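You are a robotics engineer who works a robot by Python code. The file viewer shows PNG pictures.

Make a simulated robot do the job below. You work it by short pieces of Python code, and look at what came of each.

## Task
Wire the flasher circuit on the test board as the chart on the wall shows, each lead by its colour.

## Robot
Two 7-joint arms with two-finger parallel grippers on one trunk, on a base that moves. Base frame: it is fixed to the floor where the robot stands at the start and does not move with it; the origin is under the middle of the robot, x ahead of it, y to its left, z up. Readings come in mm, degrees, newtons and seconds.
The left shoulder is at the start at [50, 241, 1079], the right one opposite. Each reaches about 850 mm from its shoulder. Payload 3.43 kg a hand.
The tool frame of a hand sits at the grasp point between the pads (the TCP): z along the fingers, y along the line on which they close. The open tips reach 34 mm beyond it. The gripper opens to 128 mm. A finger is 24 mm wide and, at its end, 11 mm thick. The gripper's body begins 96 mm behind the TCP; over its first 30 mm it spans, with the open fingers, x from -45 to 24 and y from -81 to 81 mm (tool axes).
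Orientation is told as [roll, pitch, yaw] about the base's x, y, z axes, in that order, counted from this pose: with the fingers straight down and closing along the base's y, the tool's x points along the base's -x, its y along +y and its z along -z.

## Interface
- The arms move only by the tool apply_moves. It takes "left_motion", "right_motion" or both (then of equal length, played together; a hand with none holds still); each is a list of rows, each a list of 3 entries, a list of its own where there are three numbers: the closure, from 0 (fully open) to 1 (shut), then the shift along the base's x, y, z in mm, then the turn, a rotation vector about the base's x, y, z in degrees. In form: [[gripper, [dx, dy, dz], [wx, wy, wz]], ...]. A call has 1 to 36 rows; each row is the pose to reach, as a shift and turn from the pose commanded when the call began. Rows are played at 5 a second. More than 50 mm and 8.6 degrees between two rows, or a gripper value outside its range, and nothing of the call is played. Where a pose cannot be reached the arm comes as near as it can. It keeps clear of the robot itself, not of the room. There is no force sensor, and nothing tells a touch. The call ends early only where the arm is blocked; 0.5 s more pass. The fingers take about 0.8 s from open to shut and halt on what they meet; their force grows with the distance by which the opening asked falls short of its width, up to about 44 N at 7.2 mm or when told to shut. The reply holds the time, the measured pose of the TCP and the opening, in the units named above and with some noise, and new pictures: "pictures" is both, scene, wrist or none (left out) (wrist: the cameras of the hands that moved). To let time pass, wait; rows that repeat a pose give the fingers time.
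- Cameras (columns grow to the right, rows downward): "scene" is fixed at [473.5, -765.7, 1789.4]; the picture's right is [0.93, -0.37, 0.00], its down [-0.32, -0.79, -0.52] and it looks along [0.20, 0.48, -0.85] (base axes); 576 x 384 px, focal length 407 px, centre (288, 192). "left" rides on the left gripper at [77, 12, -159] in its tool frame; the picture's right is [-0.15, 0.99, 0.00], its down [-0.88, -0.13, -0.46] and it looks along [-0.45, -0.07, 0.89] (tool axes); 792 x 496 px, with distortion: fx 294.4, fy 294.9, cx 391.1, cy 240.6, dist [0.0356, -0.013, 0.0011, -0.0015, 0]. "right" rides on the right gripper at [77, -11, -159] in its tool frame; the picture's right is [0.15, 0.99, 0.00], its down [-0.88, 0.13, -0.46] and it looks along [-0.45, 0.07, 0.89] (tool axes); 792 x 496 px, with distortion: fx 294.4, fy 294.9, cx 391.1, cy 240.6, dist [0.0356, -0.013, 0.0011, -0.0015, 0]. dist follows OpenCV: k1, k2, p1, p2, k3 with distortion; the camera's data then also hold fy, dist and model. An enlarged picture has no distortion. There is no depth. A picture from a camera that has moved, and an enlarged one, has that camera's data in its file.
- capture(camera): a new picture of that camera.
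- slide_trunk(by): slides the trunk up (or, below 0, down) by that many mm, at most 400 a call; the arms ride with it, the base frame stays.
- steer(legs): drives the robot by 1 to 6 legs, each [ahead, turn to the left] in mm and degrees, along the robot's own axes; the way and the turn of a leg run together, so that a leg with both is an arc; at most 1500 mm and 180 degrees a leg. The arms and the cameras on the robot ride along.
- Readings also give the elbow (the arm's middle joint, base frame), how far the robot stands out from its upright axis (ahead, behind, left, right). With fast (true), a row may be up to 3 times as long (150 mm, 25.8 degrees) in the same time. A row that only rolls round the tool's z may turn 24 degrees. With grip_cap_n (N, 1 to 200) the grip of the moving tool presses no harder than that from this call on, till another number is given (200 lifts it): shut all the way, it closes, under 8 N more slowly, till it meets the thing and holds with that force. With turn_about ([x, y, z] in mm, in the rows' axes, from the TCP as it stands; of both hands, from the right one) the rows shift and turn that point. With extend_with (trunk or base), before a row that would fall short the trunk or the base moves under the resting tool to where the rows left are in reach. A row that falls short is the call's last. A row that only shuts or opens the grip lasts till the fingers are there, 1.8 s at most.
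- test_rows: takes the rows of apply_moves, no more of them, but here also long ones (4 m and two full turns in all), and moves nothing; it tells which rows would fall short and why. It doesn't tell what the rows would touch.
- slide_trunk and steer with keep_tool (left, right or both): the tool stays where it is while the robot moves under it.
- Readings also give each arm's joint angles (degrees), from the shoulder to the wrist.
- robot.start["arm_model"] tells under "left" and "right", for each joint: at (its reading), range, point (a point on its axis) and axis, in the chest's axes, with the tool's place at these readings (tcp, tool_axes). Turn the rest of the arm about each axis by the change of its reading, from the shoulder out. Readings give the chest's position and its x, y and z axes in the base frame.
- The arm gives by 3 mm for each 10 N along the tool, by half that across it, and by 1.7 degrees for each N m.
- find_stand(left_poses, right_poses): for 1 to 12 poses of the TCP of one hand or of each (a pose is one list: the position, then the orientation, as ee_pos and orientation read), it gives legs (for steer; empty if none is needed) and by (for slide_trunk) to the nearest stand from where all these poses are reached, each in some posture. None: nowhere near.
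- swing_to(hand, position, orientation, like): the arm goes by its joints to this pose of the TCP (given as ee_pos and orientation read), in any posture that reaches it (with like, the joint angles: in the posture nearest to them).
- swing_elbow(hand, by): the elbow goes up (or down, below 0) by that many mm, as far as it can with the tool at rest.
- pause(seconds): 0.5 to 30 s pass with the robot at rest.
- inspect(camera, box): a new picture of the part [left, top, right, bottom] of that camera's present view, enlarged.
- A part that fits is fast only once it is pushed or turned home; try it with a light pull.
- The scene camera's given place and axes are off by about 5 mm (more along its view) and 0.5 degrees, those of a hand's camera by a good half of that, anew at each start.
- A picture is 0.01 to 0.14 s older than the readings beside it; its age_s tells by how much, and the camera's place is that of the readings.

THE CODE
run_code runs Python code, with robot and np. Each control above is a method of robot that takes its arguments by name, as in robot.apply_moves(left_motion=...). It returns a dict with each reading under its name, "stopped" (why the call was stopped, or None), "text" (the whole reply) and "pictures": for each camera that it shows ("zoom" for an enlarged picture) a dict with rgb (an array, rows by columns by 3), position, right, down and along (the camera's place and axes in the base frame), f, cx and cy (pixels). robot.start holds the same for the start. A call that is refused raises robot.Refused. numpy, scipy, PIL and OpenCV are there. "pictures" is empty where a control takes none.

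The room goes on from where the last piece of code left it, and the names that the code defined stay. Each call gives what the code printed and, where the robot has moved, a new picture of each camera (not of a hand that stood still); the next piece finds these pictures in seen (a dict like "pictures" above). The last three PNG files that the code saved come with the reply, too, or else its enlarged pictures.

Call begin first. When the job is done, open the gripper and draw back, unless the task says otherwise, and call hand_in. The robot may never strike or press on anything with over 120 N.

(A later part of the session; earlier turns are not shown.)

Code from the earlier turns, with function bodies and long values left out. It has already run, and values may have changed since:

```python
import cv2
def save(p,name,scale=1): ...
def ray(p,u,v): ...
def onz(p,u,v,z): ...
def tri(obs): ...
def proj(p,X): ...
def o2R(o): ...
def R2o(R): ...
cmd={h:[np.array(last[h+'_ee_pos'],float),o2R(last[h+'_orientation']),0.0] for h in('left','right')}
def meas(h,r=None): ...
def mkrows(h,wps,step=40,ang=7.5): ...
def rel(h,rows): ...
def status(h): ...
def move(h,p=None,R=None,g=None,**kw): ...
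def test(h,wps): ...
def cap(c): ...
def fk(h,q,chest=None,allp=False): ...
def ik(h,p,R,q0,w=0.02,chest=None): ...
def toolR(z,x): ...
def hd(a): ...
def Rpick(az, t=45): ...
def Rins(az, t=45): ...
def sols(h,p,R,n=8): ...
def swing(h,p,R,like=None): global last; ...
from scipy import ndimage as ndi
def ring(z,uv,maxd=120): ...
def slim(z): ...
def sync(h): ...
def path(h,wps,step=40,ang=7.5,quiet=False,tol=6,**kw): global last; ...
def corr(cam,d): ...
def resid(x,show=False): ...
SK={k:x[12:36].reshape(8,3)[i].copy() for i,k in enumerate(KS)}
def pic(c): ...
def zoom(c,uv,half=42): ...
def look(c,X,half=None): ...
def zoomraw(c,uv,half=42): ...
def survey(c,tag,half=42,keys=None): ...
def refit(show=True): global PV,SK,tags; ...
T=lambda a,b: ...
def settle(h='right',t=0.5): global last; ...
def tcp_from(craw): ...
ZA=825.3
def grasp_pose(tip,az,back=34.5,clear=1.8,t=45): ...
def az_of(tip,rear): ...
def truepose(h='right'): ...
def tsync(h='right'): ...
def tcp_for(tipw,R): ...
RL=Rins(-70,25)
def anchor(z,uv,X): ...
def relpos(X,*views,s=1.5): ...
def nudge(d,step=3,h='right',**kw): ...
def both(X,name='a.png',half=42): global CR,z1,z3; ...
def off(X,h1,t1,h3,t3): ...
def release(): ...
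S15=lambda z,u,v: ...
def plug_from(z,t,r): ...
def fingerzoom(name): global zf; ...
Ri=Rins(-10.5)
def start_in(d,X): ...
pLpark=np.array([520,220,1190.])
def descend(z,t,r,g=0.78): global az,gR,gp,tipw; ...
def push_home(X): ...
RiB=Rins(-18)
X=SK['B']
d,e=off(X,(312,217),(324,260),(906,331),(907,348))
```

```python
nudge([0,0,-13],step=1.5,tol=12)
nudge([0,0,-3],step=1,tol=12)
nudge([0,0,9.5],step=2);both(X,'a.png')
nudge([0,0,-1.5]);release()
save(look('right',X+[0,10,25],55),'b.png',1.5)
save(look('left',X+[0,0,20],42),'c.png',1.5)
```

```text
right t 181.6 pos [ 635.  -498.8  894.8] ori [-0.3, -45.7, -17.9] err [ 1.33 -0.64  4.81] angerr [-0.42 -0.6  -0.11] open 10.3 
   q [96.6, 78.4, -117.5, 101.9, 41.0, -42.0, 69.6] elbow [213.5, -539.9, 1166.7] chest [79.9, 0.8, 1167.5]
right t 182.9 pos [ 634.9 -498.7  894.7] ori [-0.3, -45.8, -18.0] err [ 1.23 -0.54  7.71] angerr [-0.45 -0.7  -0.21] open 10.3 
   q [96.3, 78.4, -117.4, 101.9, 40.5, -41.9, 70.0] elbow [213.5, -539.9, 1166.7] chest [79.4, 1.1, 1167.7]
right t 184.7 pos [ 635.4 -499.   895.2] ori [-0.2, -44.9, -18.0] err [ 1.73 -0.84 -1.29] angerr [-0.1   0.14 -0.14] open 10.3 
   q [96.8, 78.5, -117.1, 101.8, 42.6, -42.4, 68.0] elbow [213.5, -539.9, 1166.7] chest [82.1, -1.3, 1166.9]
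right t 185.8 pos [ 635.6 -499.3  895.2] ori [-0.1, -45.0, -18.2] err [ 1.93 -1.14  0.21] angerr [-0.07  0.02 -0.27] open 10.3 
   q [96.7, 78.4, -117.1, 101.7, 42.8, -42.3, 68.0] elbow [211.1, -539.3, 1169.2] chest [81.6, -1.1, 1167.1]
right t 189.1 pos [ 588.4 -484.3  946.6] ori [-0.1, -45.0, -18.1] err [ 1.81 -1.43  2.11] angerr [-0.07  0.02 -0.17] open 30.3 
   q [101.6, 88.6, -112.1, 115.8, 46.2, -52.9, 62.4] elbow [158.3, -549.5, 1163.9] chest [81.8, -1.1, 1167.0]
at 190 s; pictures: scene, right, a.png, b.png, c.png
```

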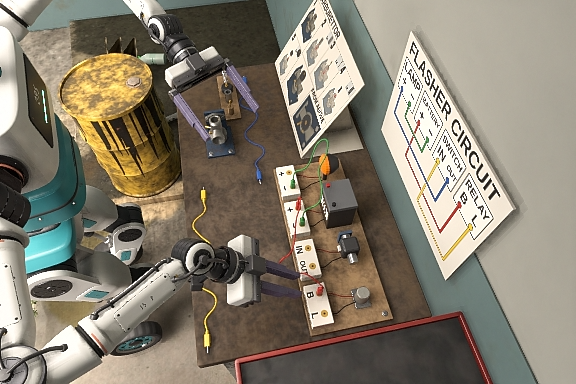

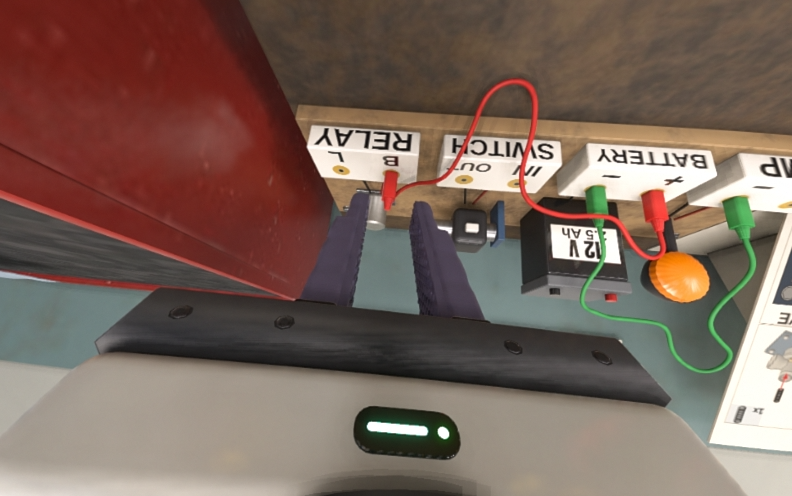

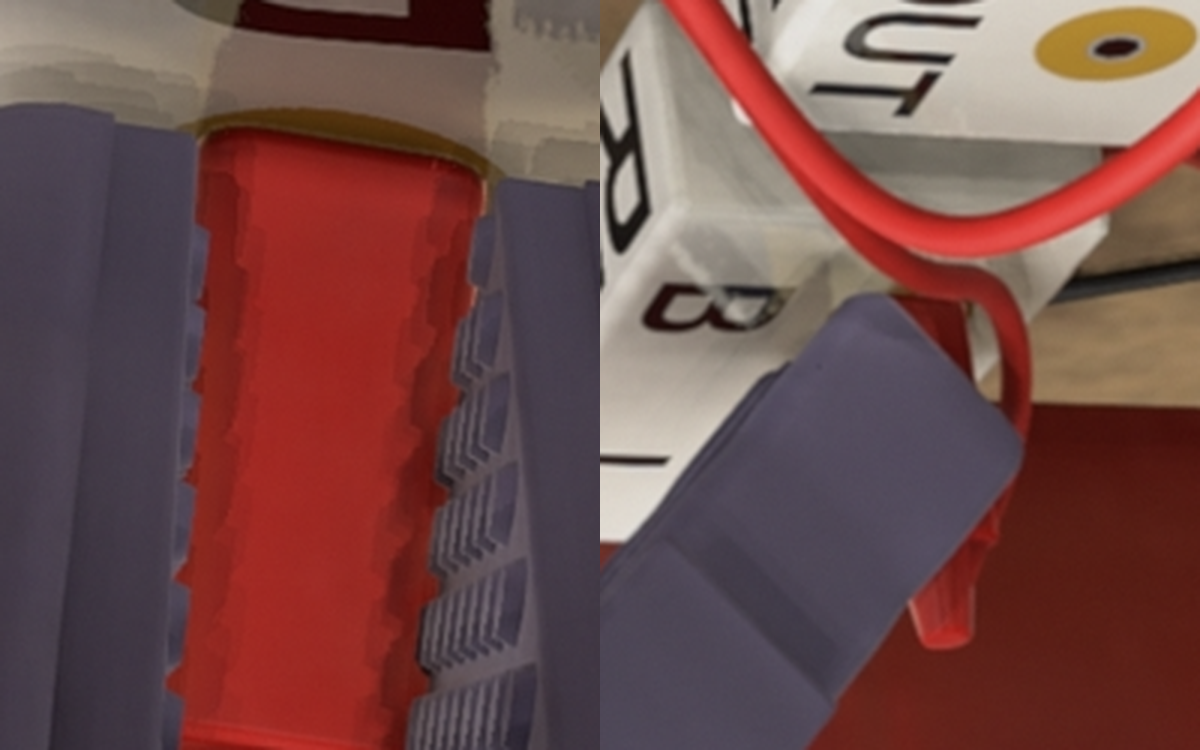

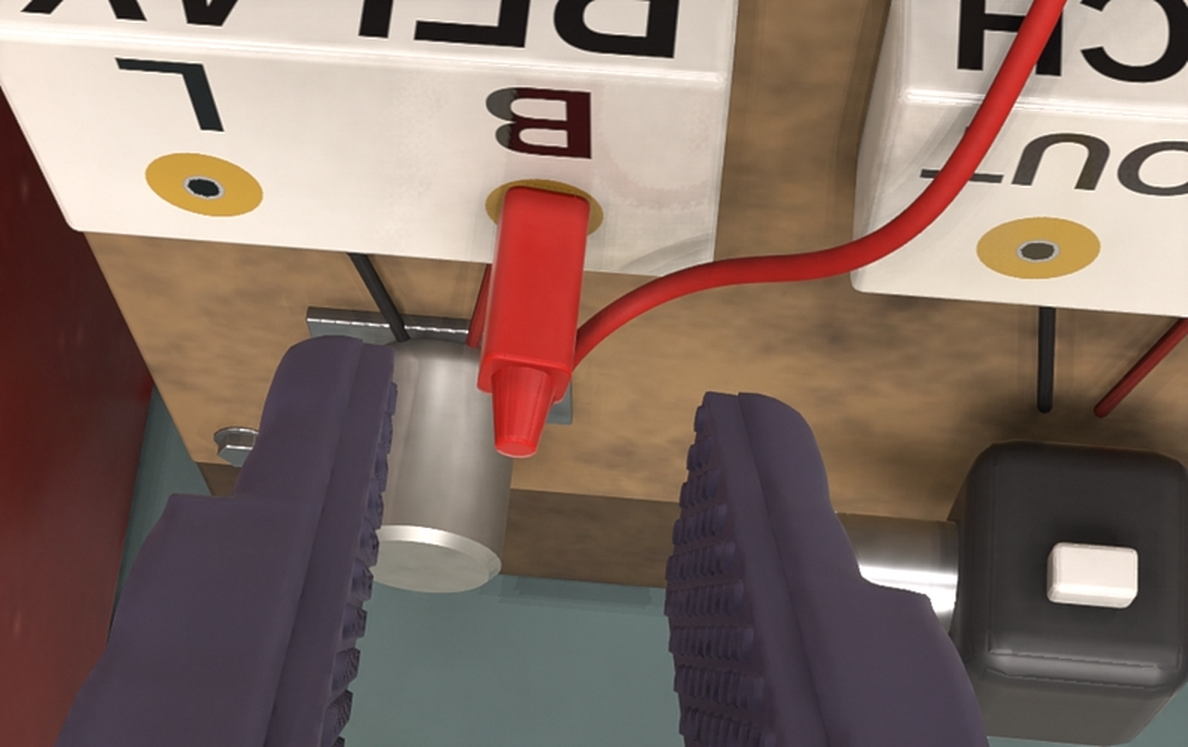

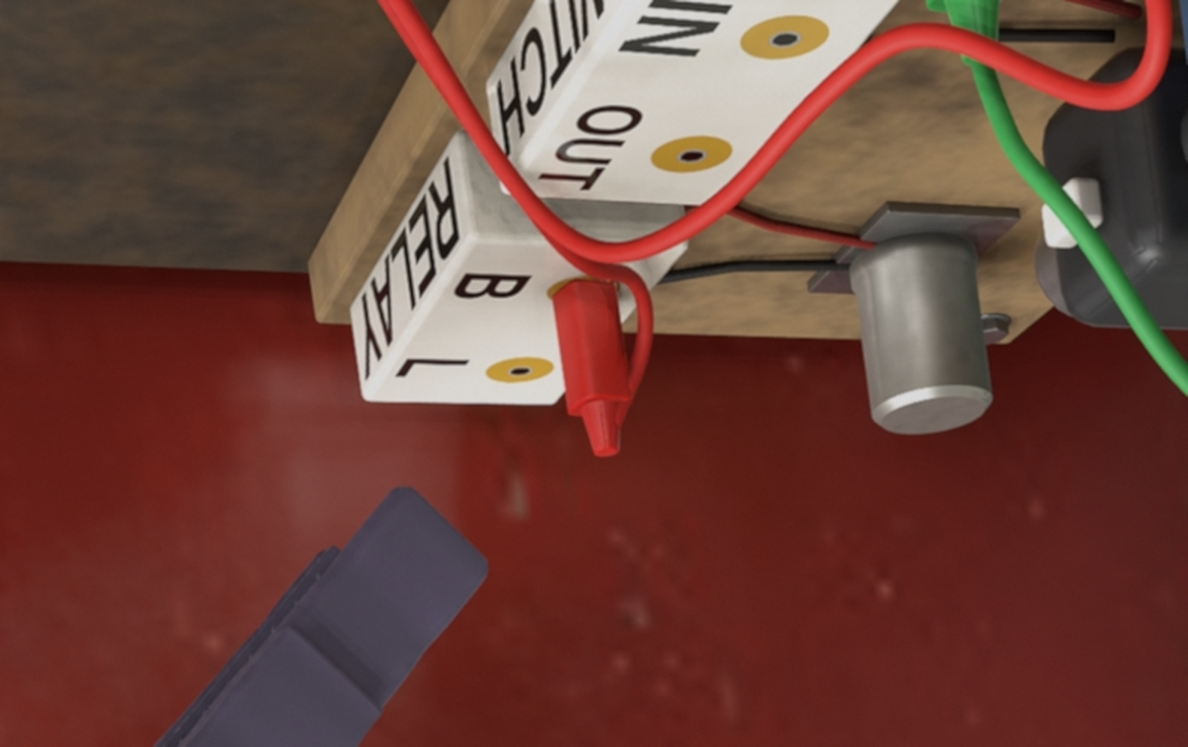

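```python
def cmask(rgb,col):
    h=cv2.cvtColor(rgb,cv2.COLOR_RGB2HSV).astype(int);H,Sa,V=h[...,0],h[...,1],h[...,2]
    m={'r':((H<6)|(H>172))&(Sa>130)&(V>120),'g':(H>50)&(H<80)&(Sa>100),'b':(H>100)&(H<120)&(Sa>130)&(V>110),'y':(H>20)&(H<32)&(Sa>170)&(V>170)}[col]
    return ndi.binary_dilation(m,iterations=1)
def carve(views,col,lo,hi,st=2):
    G=np.stack(np.meshgrid(*[np.arange(a,b,st) for a,b in zip(lo,hi)],indexing='ij'),-1).reshape(-1,3).astype(float)
    for z in views:
        m=cmask(z['rgb'],col);d=G-z['position'];w=d@z['along']
        u=np.round(z['cx']+z['f']*(d@z['right'])/w).astype(int);v=np.round(z['cy']+z['f']*(d@z['down'])/w).astype(int)
        ok=(u>=0)&(u<m.shape[1])&(v>=0)&(v<m.shape[0]);G,u,v=G[ok],u[ok],v[ok];G=G[m[v,u]]
    return G
move('right',[540,-420,1010],Rins(-12,55));settle()
c=np.array([650,-410,870.])
vs=[look('right',c,110),look('left',c,80),look('scene',c,55)]
G=carve(vs[:2],'r',[560,-520,815],[730,-290,950])
for y in range(-510,-290,12):
    s=G[(G[:,1]>=y)&(G[:,1]<y+4)]
    if len(s): print(y,s.mean(0).round(),s.std(0).round())
save(vs[2],'a.png',2)
```

```text
right t 190.6 pos [ 540.2 -424.  1010. ] ori [-0.2, -35.2, -11.7] err [ 0.2 -4.   0. ] angerr [-0.2  -0.16  0.18] open 30.3 
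   q [108.9, 89.6, -101.7, 124.9, 67.8, -72.5, 50.1] elbow [152.0, -553.7, 1170.4] chest [81.7, -1.2, 1167.0]
-510 [ 666. -509.  868.] [10.  1. 14.]
-498 [ 684. -497.  854.] [26.  1. 25.]
-486 [ 646. -485.  880.] [36.  1. 26.]
-474 [ 647. -473.  880.] [26.  1. 21.]
-462 [ 631. -461.  891.] [25.  1. 23.]
-450 [ 613. -449.  898.] [23.  1. 26.]
-438 [ 625. -437.  851.] [ 7.  1. 13.]
-426 [ 610. -425.  828.] [2. 1. 3.]
-414 [ 602. -413.  823.] [1. 1. 1.]
-390 [ 611. -389.  898.] [21.  1. 38.]
-378 [ 648. -377.  902.] [31.  1. 23.]
-366 [ 659. -365.  899.] [26.  1. 20.]
-354 [ 662. -353.  899.] [26.  1. 19.]
-342 [ 670. -341.  895.] [34.  1. 25.]
-330 [ 665. -329.  904.] [39.  1. 33.]
-318 [ 701. -317.  878.] [22.  1. 18.]
-306 [ 660. -305.  914.] [41.  1. 28.]
-294 [ 682. -293.  913.] [22.  1.  5.]
at 191 s; pictures: scene, right, a.png
```

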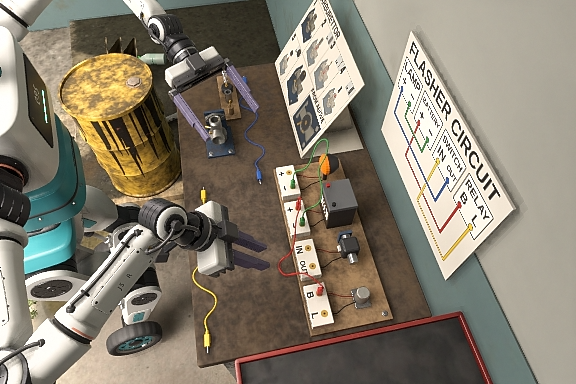

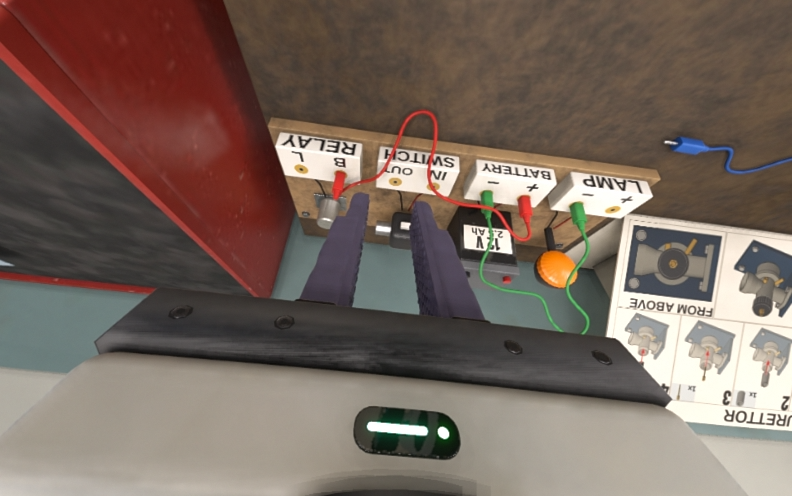

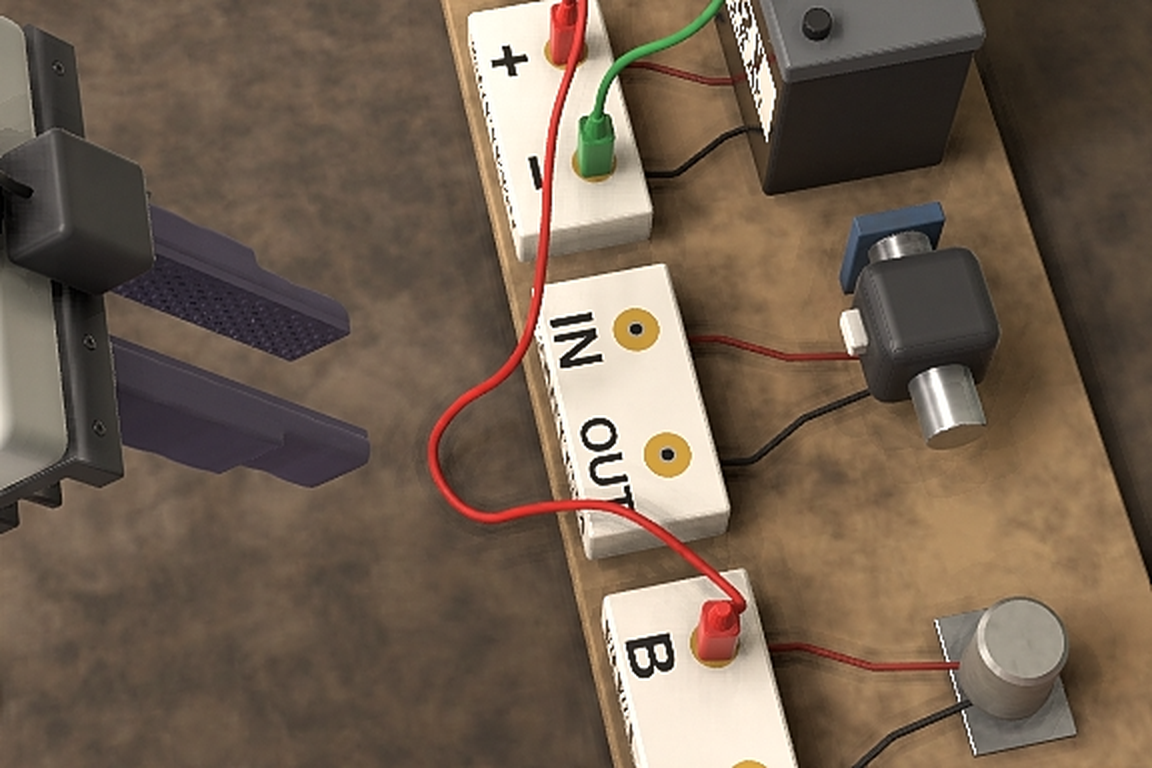

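```python
move('left',pLpark,RL,tol=12)
g=np.array([481.6,-122.6,ZA]);az=80
gp,gR=grasp_pose(g+hd(az)*27,az)
wp=[([520,-270,1000],Rins(-30,70),0.76),([490,-200,980],Rpick(az+30,10),0.76),(gp+[0,0,60],gR,0.76)]
test('right',wp+[(gp,gR,None)])
q,e,m=ik('right',gp,gR,[87,54,-99,111,110,-40,143]);print(q,e,m)
```

```text
left t 193.3 pos [ 519.4  217.9 1189.4] ori [0.2, -65.2, -70.4] err [-0.6 -2.1 -0.6] angerr [-0.16 -0.15 -0.22] open 127.8 
   q [119.8, 81.6, -99.7, 110.0, -34.6, 57.5, 132.6] elbow [191.1, 544.4, 1196.3] chest [81.8, -1.2, 1167.0]
every row is in reach
[ 51.17  66.99 -73.58 116.48  99.83 -42.99 132.9 ] 0.005426127324957897 27.5228868664596
at 193 s; pictures: scene, left
```

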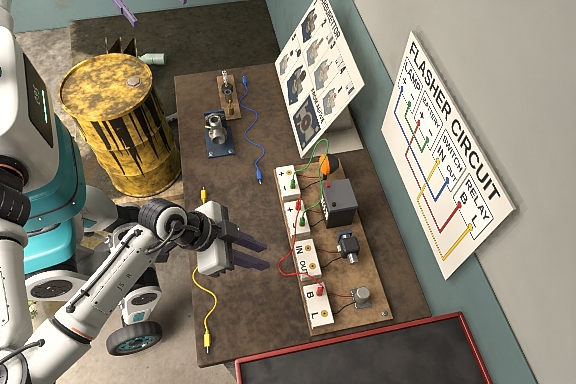

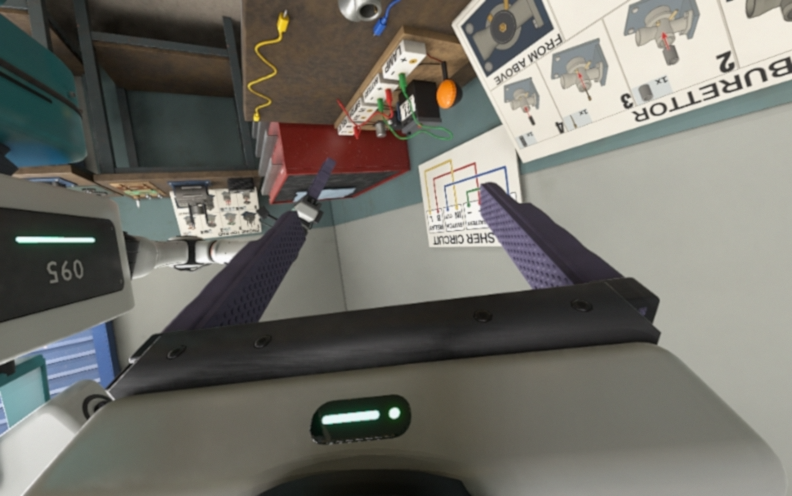

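```python
path('right',wp,tol=8);settle()
z1=look('right',g);save(z1,'a.png',1.5)
```

```text
right t 197.3 pos [ 478.3 -147.7  913.3] ori [-0.4, 45.1, -100.1] err [ 1.2  -2.48 -0.03] angerr [0.15 0.26 0.18] open 30.3 
   q [80.9, 70.3, -98.1, 119.7, 111.1, -40.7, 133.0] elbow [250.7, -526.5, 1150.8] chest [81.2, 0.2, 1174.0]
at 198 s; pictures: scene, right, a.png
```

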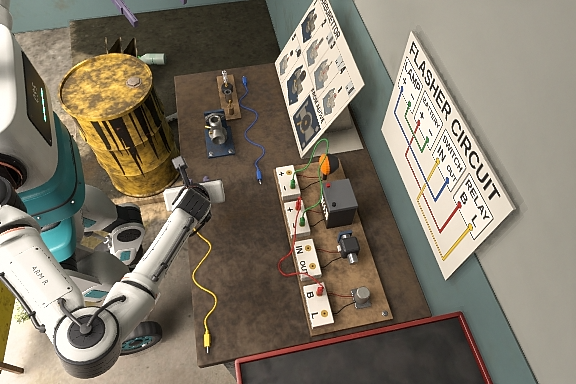

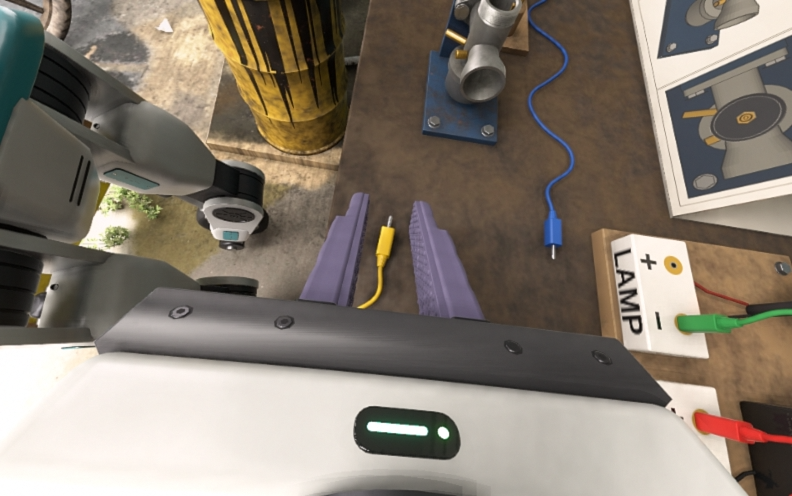

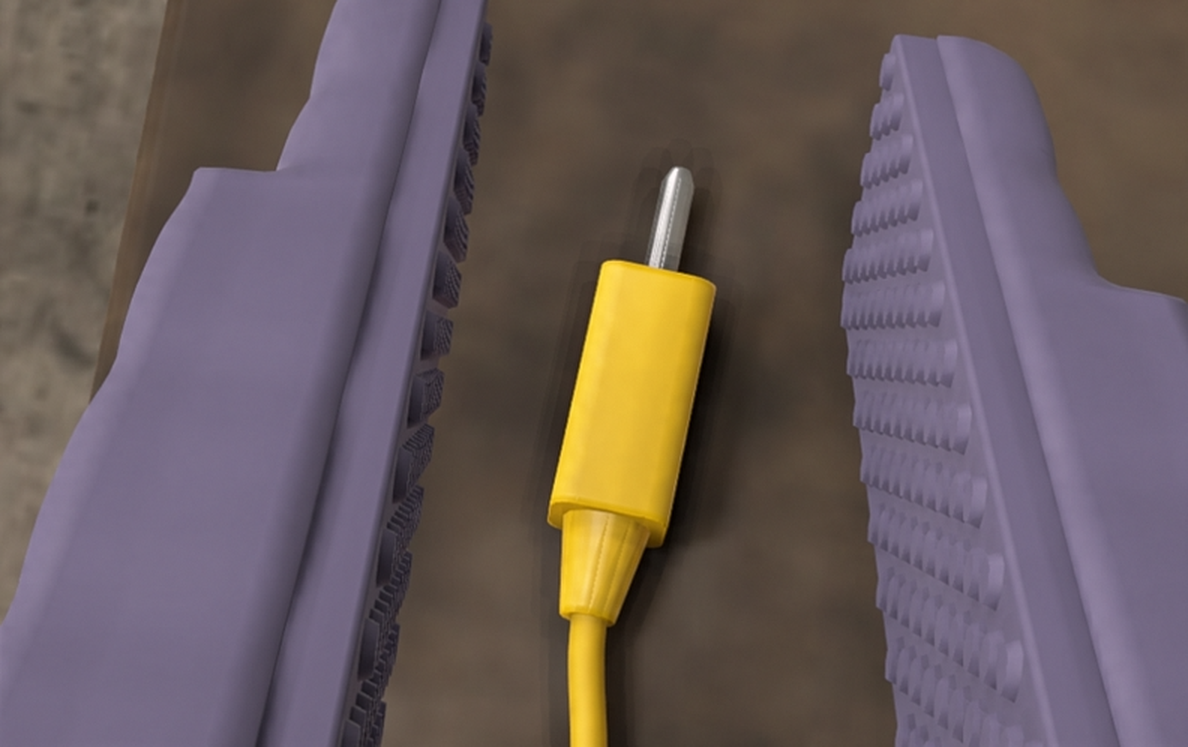

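```python
descend(z1,(680,167),(588,613))
```

```text
tip [491.89 -99.58 825.3 ] len 49.46375798606558 az 75.24025179453275
[ 1.62 -2.14 -0.19] [ 2.26 -0.51  0.16]
right t 200.5 pos [ 475.6 -148.2  853.9] ori [-0.1, 45.0, -104.6] err [-0.8  -0.85  1.53] angerr [0.02 0.07 0.23] open 28.5 
   q [73.8, 68.8, -102.0, 118.2, 102.7, -30.4, 136.1] elbow [255.4, -524.9, 1133.2] chest [81.3, 0.1, 1174.0]
[-0.8  -0.54  0.35]
at 201 s; pictures: scene, right, a.png
```

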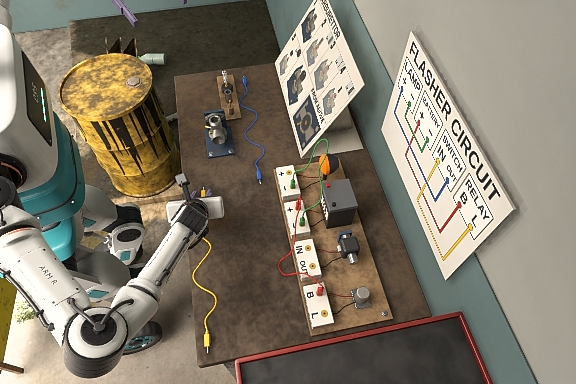

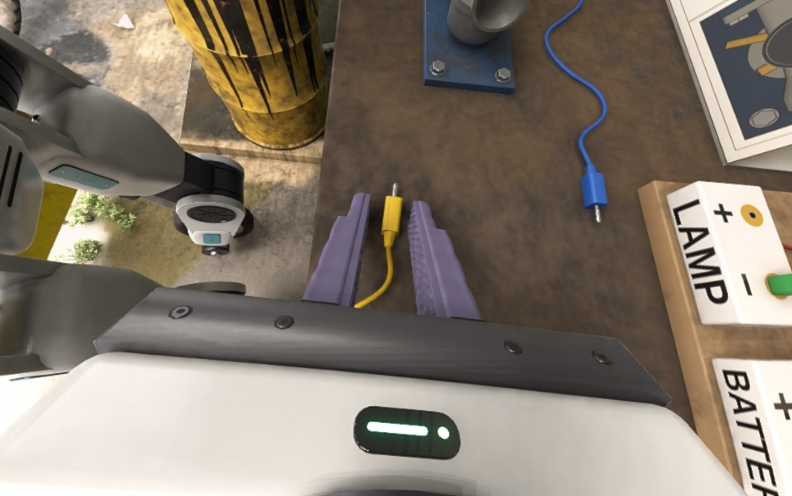

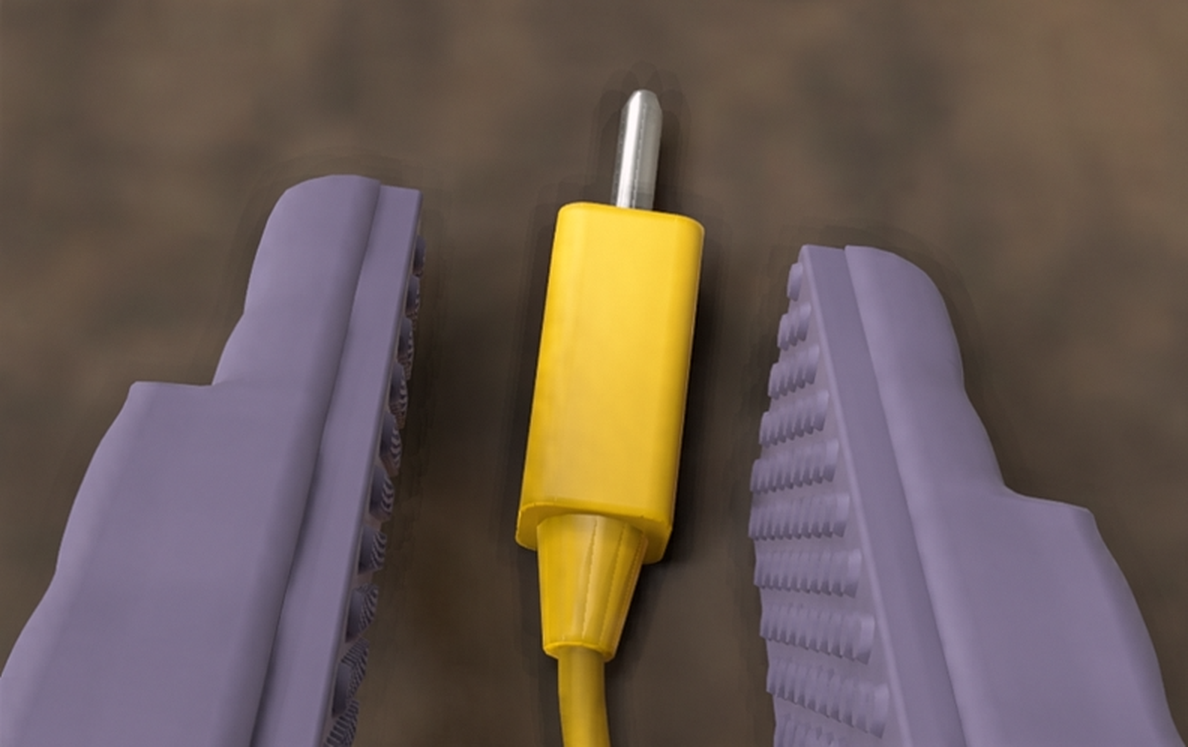

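```python
nudge(cmd['right'][1][:,1]*1.6,quiet=True)
move('right',g=1.0);settle();fingerzoom('a.png');gp=cmd['right'][0].copy()
X=SK['IN']
wp=[(gp+[10,5,55],gR,1),([570,-170,955],Rins(-55,85),1),(tcp_for([655,-250,915],Ri),Ri,1)]
test('right',wp)
path('right',wp,step=25,ang=6,tol=8)
save(zoom('scene',(270,275),95),'b.png',2)
```

```text
right t 202.8 pos [ 479.7 -150.   851.7] ori [-0.2, 45.0, -104.7] err [ 1.76 -2.25 -0.67] angerr [0.04 0.14 0.2 ] open 10.3 
   q [73.6, 68.6, -101.8, 117.7, 103.2, -30.5, 135.7] elbow [258.3, -523.0, 1132.8] chest [81.2, 0.1, 1174.0]
every row is in reach
right t 208.8 pos [ 629.3 -247.2  966.6] ori [0.2, -45.0, -10.4] err [ 1.21 -1.29  0.9 ] angerr [ 0.14 -0.03  0.24] open 10.3 
   q [107.2, 51.4, -117.7, 120.6, 44.5, -68.3, 93.5] elbow [333.4, -473.3, 1223.3] chest [80.3, 0.7, 1171.6]
at 209 s; pictures: scene, right, a.png, b.png
```

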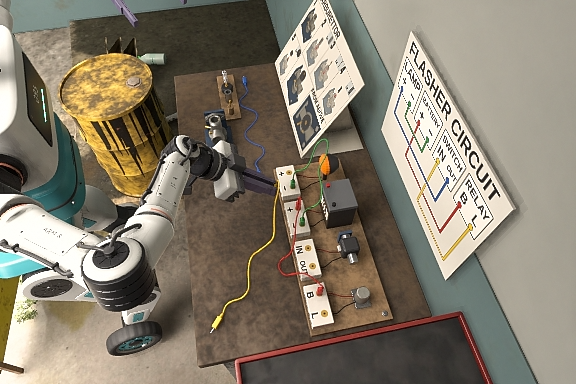

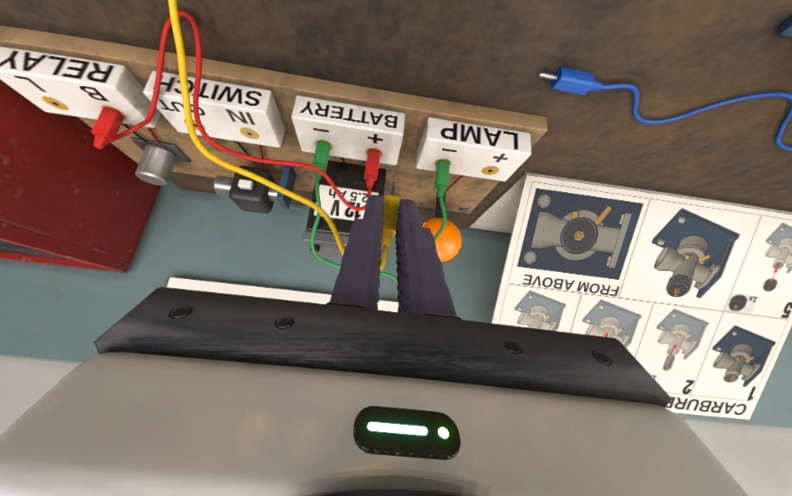

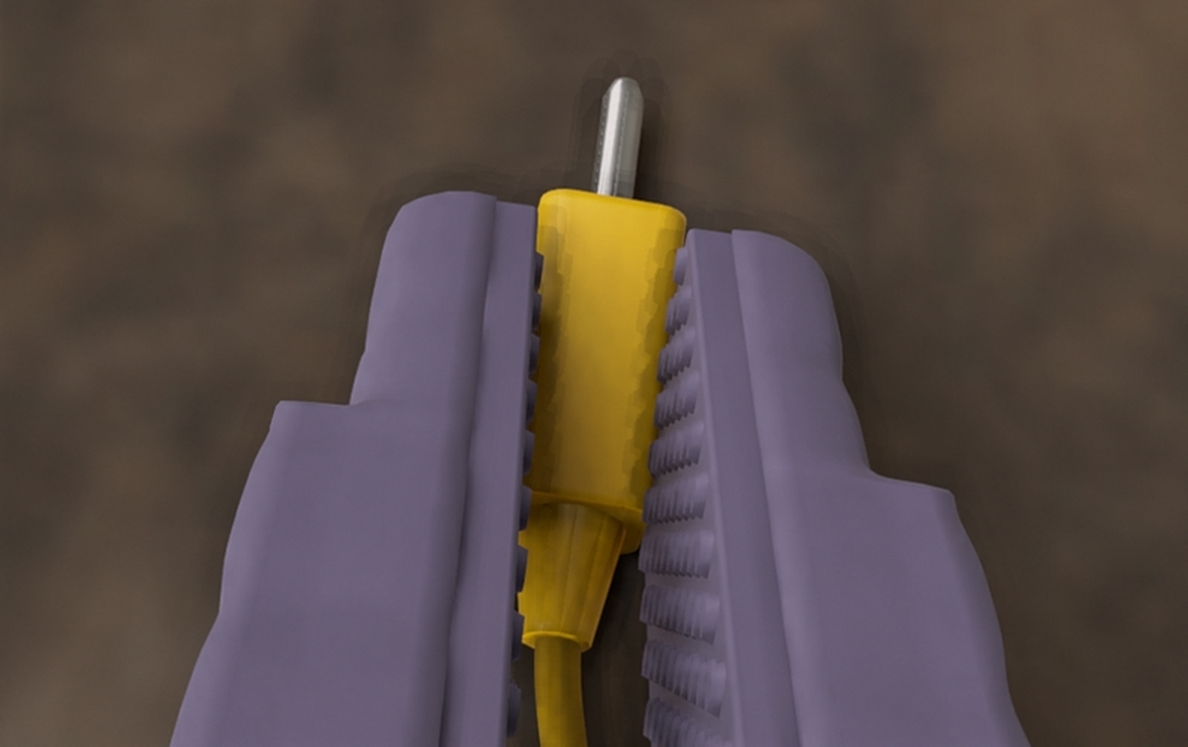

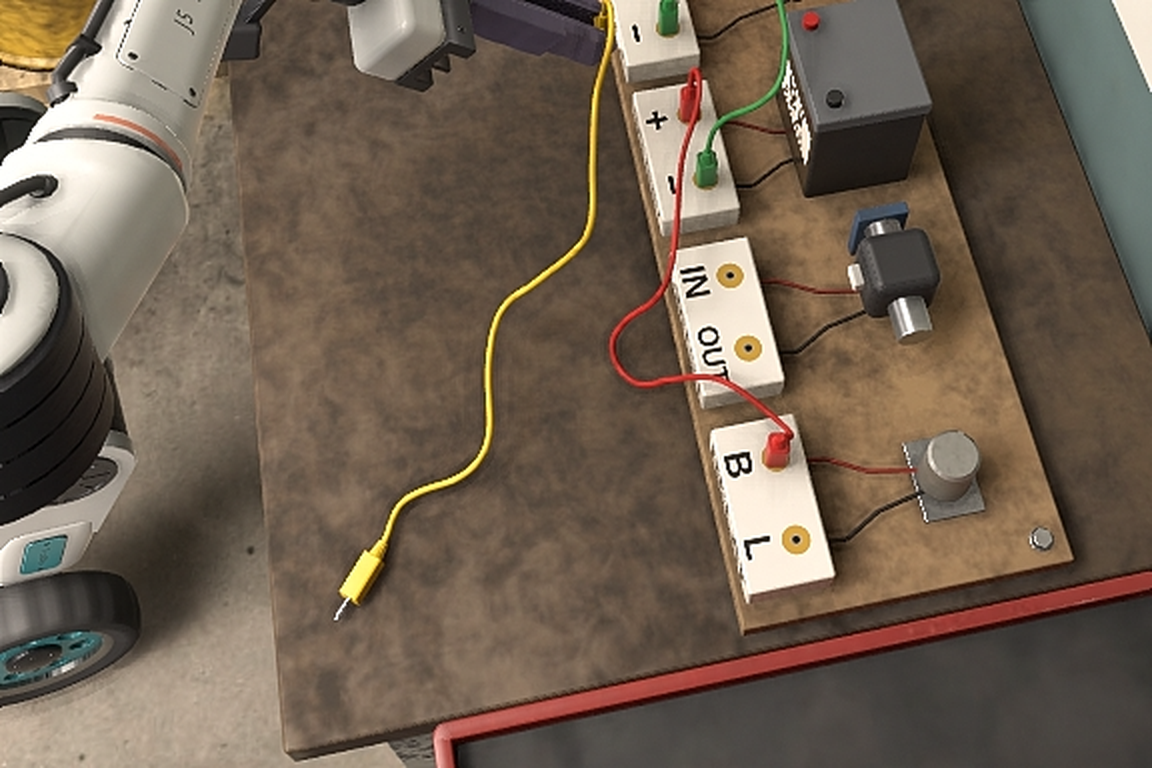

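```python
path('right',[(tcp_for([640,-330,922],Ri),Ri,1),(tcp_for([650,-388,922],Ri),Ri,1),(tcp_for(X+[0,0,50],Ri),Ri,1),(tcp_for(X+[0,0,12],Ri),Ri,1)],step=15,tol=8);settle()
move('left',[600,-60,1090],Rins(-72,25),tol=12);settle('left')
both(X)
save(zoom('scene',(280,275),70),'b.png',2)
```

```text
right t 212.7 pos [ 654.9 -391.1  921.5] ori [0.1, -45.0, -10.5] err [ 0.41 -1.36  0.14] angerr [ 0.07 -0.01  0.07] open 10.3 
   q [105.0, 68.1, -123.7, 108.6, 42.0, -47.5, 75.6] elbow [259.0, -521.6, 1191.7] chest [80.2, 0.4, 1171.6]
left t 215.2 pos [ 600.2  -64.3 1092.9] ori [-0.4, -64.9, -71.8] err [ 0.2 -4.3  2.9] angerr [ 0.04  0.19 -0.16] open 127.8 
   q [108.1, 33.4, -110.1, 101.7, -47.7, 14.6, 148.3] elbow [390.3, 397.9, 1249.9] chest [79.7, 1.8, 1174.6]
at 216 s; pictures: scene, right, left, a.png, b.png
```

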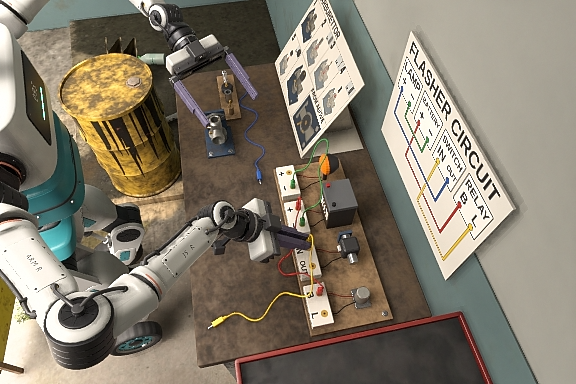

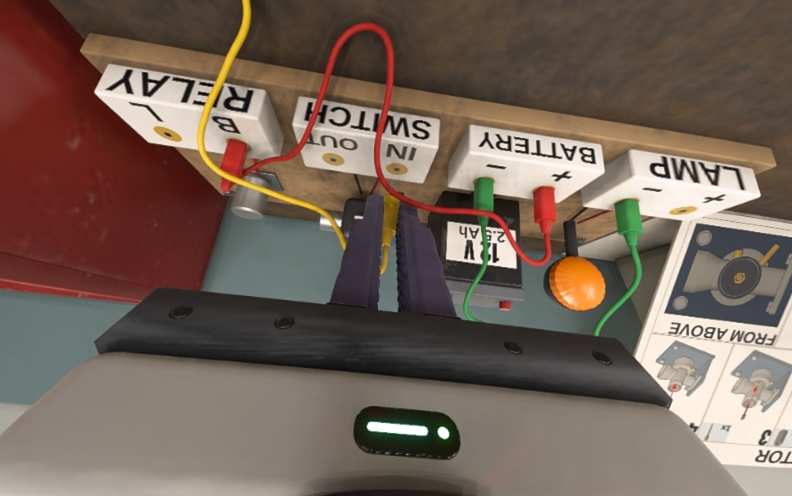

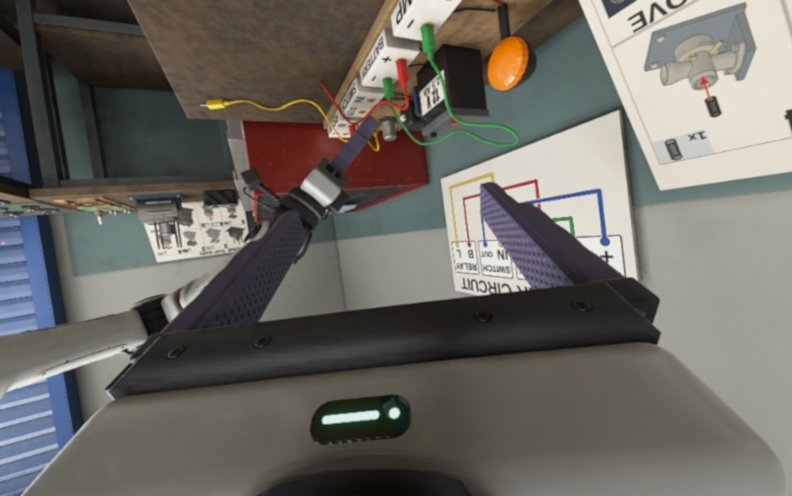

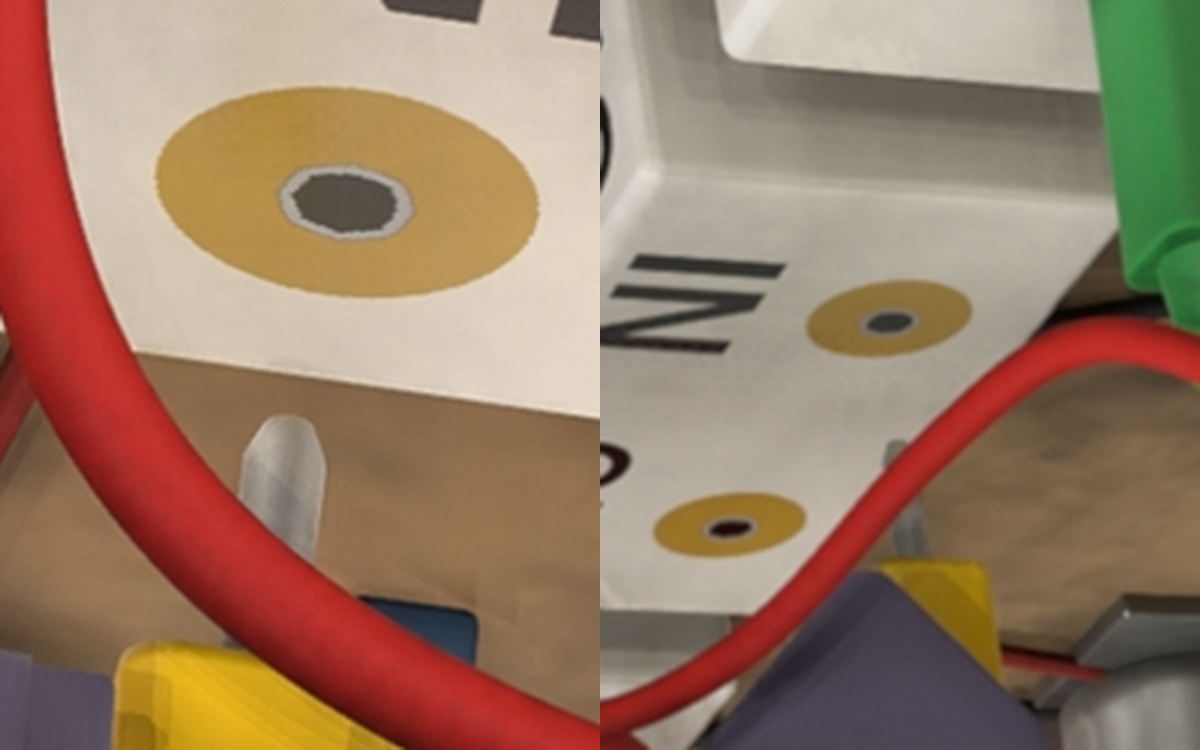

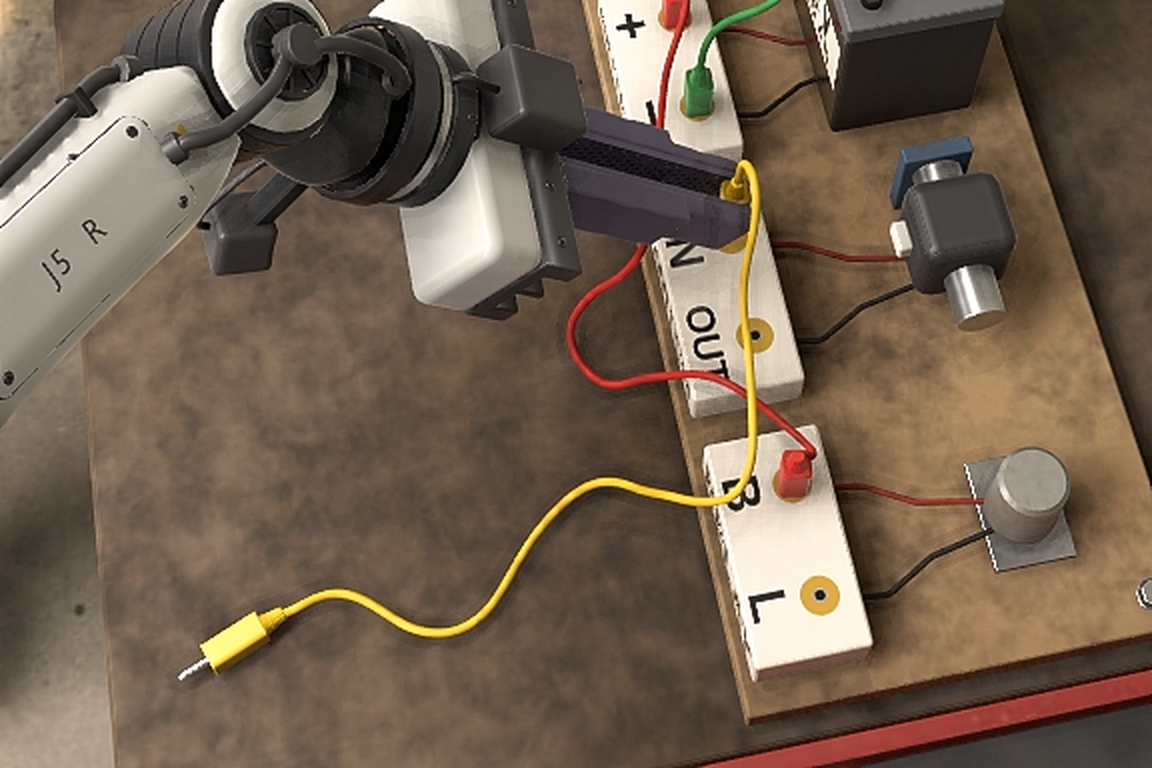

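```python
d,e=off(X,(346,203),(289,423),(890,322),(896,442));print(d,e)
nudge([-d[0],-d[1],3-d[2]]);both(X)
```

```text
[-0.65 -1.28 11.09] [0.04 0.04]
right t 216.6 pos [ 657.2 -390.5  913.8] ori [0.0, -45.0, -10.3] err [ 2.06 -2.04  0.53] angerr [ 0.  -0.   0.2] open 10.3 
   q [102.9, 67.2, -123.7, 107.7, 39.9, -46.4, 77.7] elbow [265.6, -520.1, 1195.3] chest [79.9, 1.7, 1174.6]
at 217 s; pictures: scene, right, a.png
```

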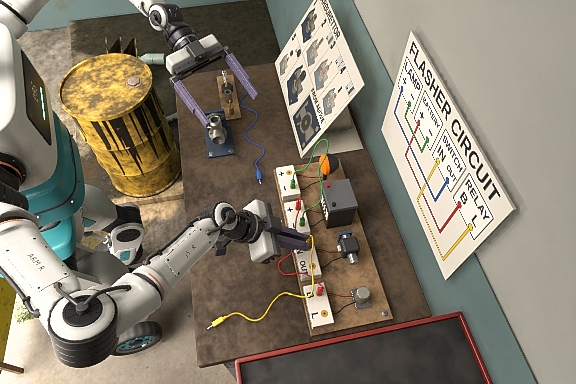

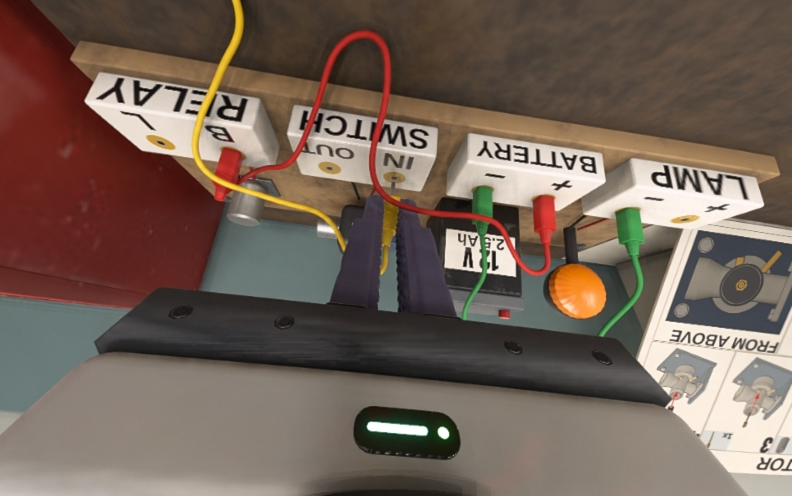

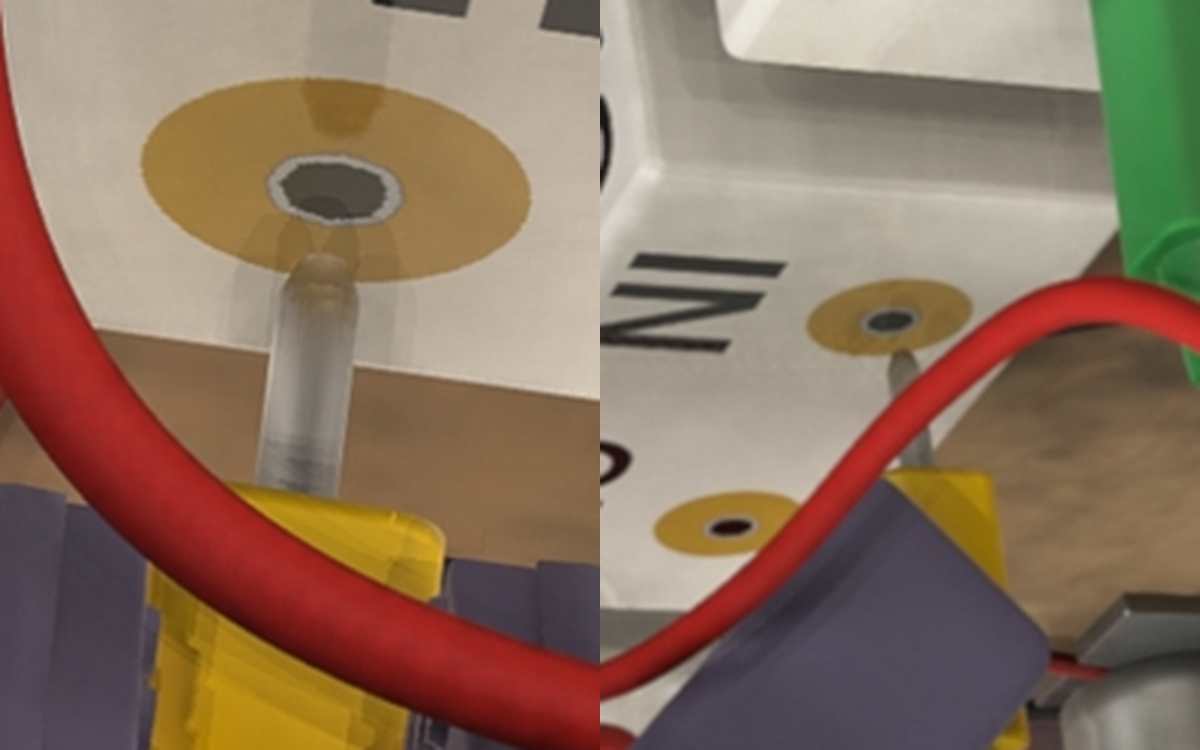

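```python
d,e=off(X,(335,190),(322,260),(891,321),(902,352));print(d,e)
z0=start_in(d,X)
```

```text
[ 0.77 -0.31  2.9 ] [0.02 0.02]
right t 219.4 pos [ 655.  -390.5  905.8] ori [-0.1, -45.0, -10.3] err [ 0.63 -2.36  1.13] angerr [-0.07  0.01  0.13] open 10.3 
   q [101.6, 66.9, -123.5, 107.4, 38.6, -46.0, 78.7] elbow [266.8, -520.0, 1191.0] chest [79.4, 1.9, 1174.7]
at 220 s; pictures: scene, right, a.png
```

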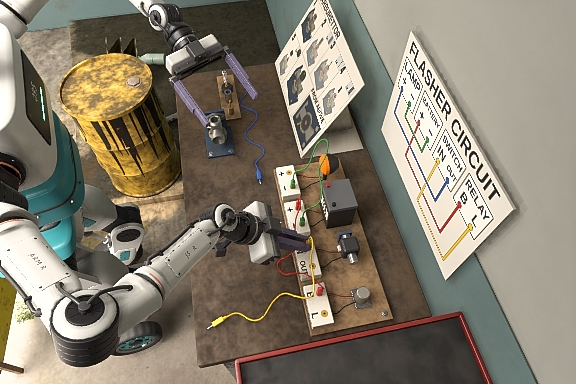

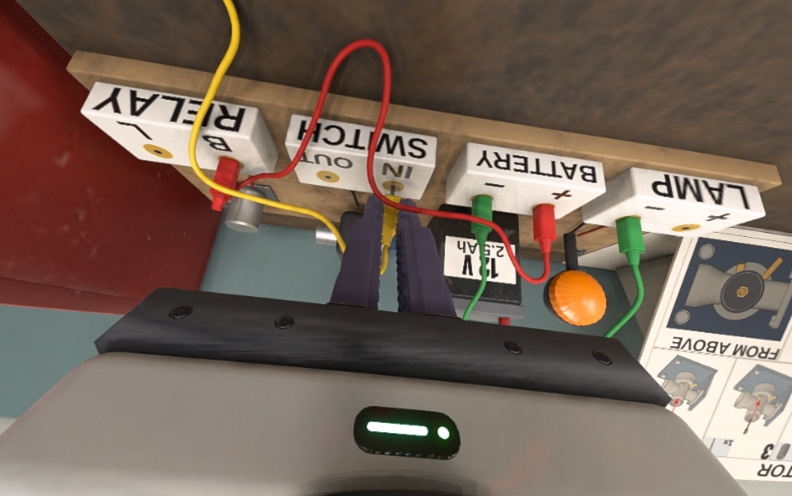

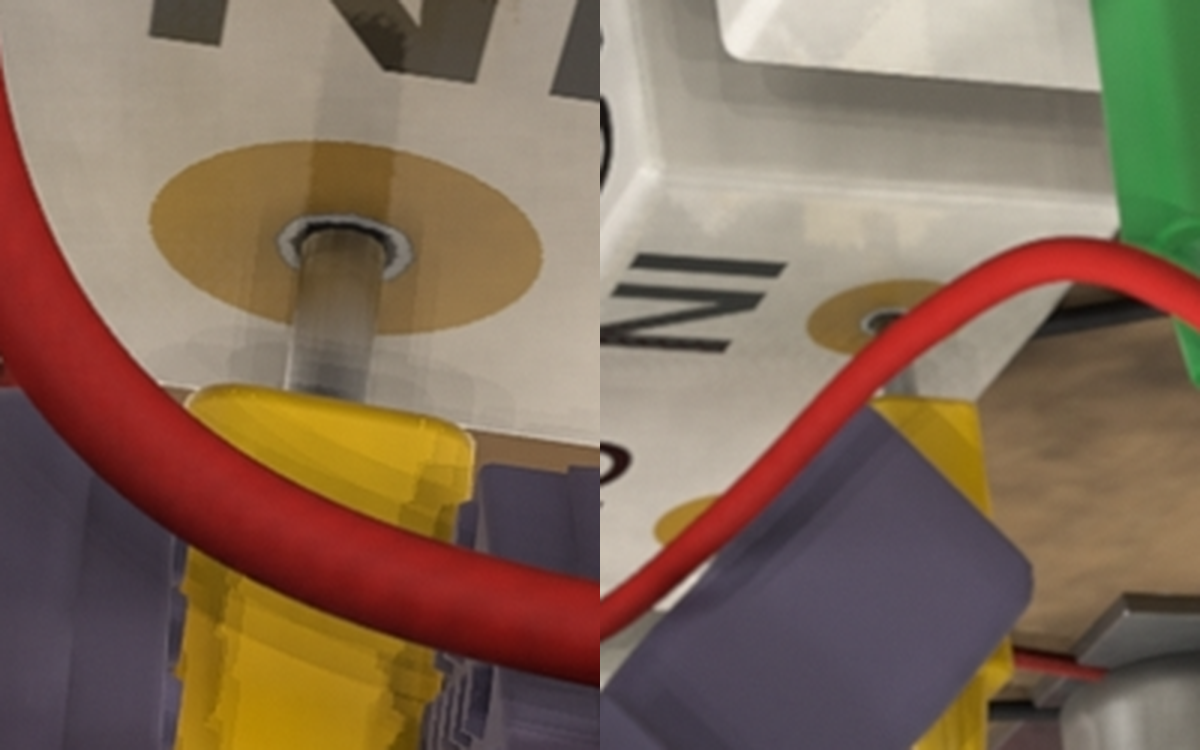

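```python
push_home(X)
```

```text
right t 221.8 pos [ 655.4 -389.2  900.8] ori [-0.1, -45.7, -10.3] err [ 1.03 -1.06  9.63] angerr [-0.2  -0.68  0.13] open 10.3 
   q [99.8, 66.9, -123.1, 107.3, 35.7, -45.6, 80.9] elbow [271.1, -518.9, 1188.5] chest [79.6, 1.2, 1175.9]
right t 223.1 pos [ 654.8 -389.2  896.2] ori [-0.1, -45.7, -10.5] err [ 0.43 -1.06  8.03] angerr [-0.2  -0.68 -0.07] open 10.3 
   q [99.1, 66.6, -123.0, 107.0, 35.1, -45.4, 81.5] elbow [271.6, -522.3, 1190.1] chest [79.4, 1.2, 1175.9]
right t 224.9 pos [ 655.  -389.   896.6] ori [-0.1, -44.7, -10.4] err [ 0.63 -0.86 -1.07] angerr [-0.02  0.31  0.03] open 10.3 
   q [99.8, 66.7, -123.0, 106.9, 37.2, -45.6, 79.7] elbow [268.2, -520.1, 1189.2] chest [81.8, 0.3, 1175.1]
at 225 s; pictures: scene, right, a.png, b.png
```

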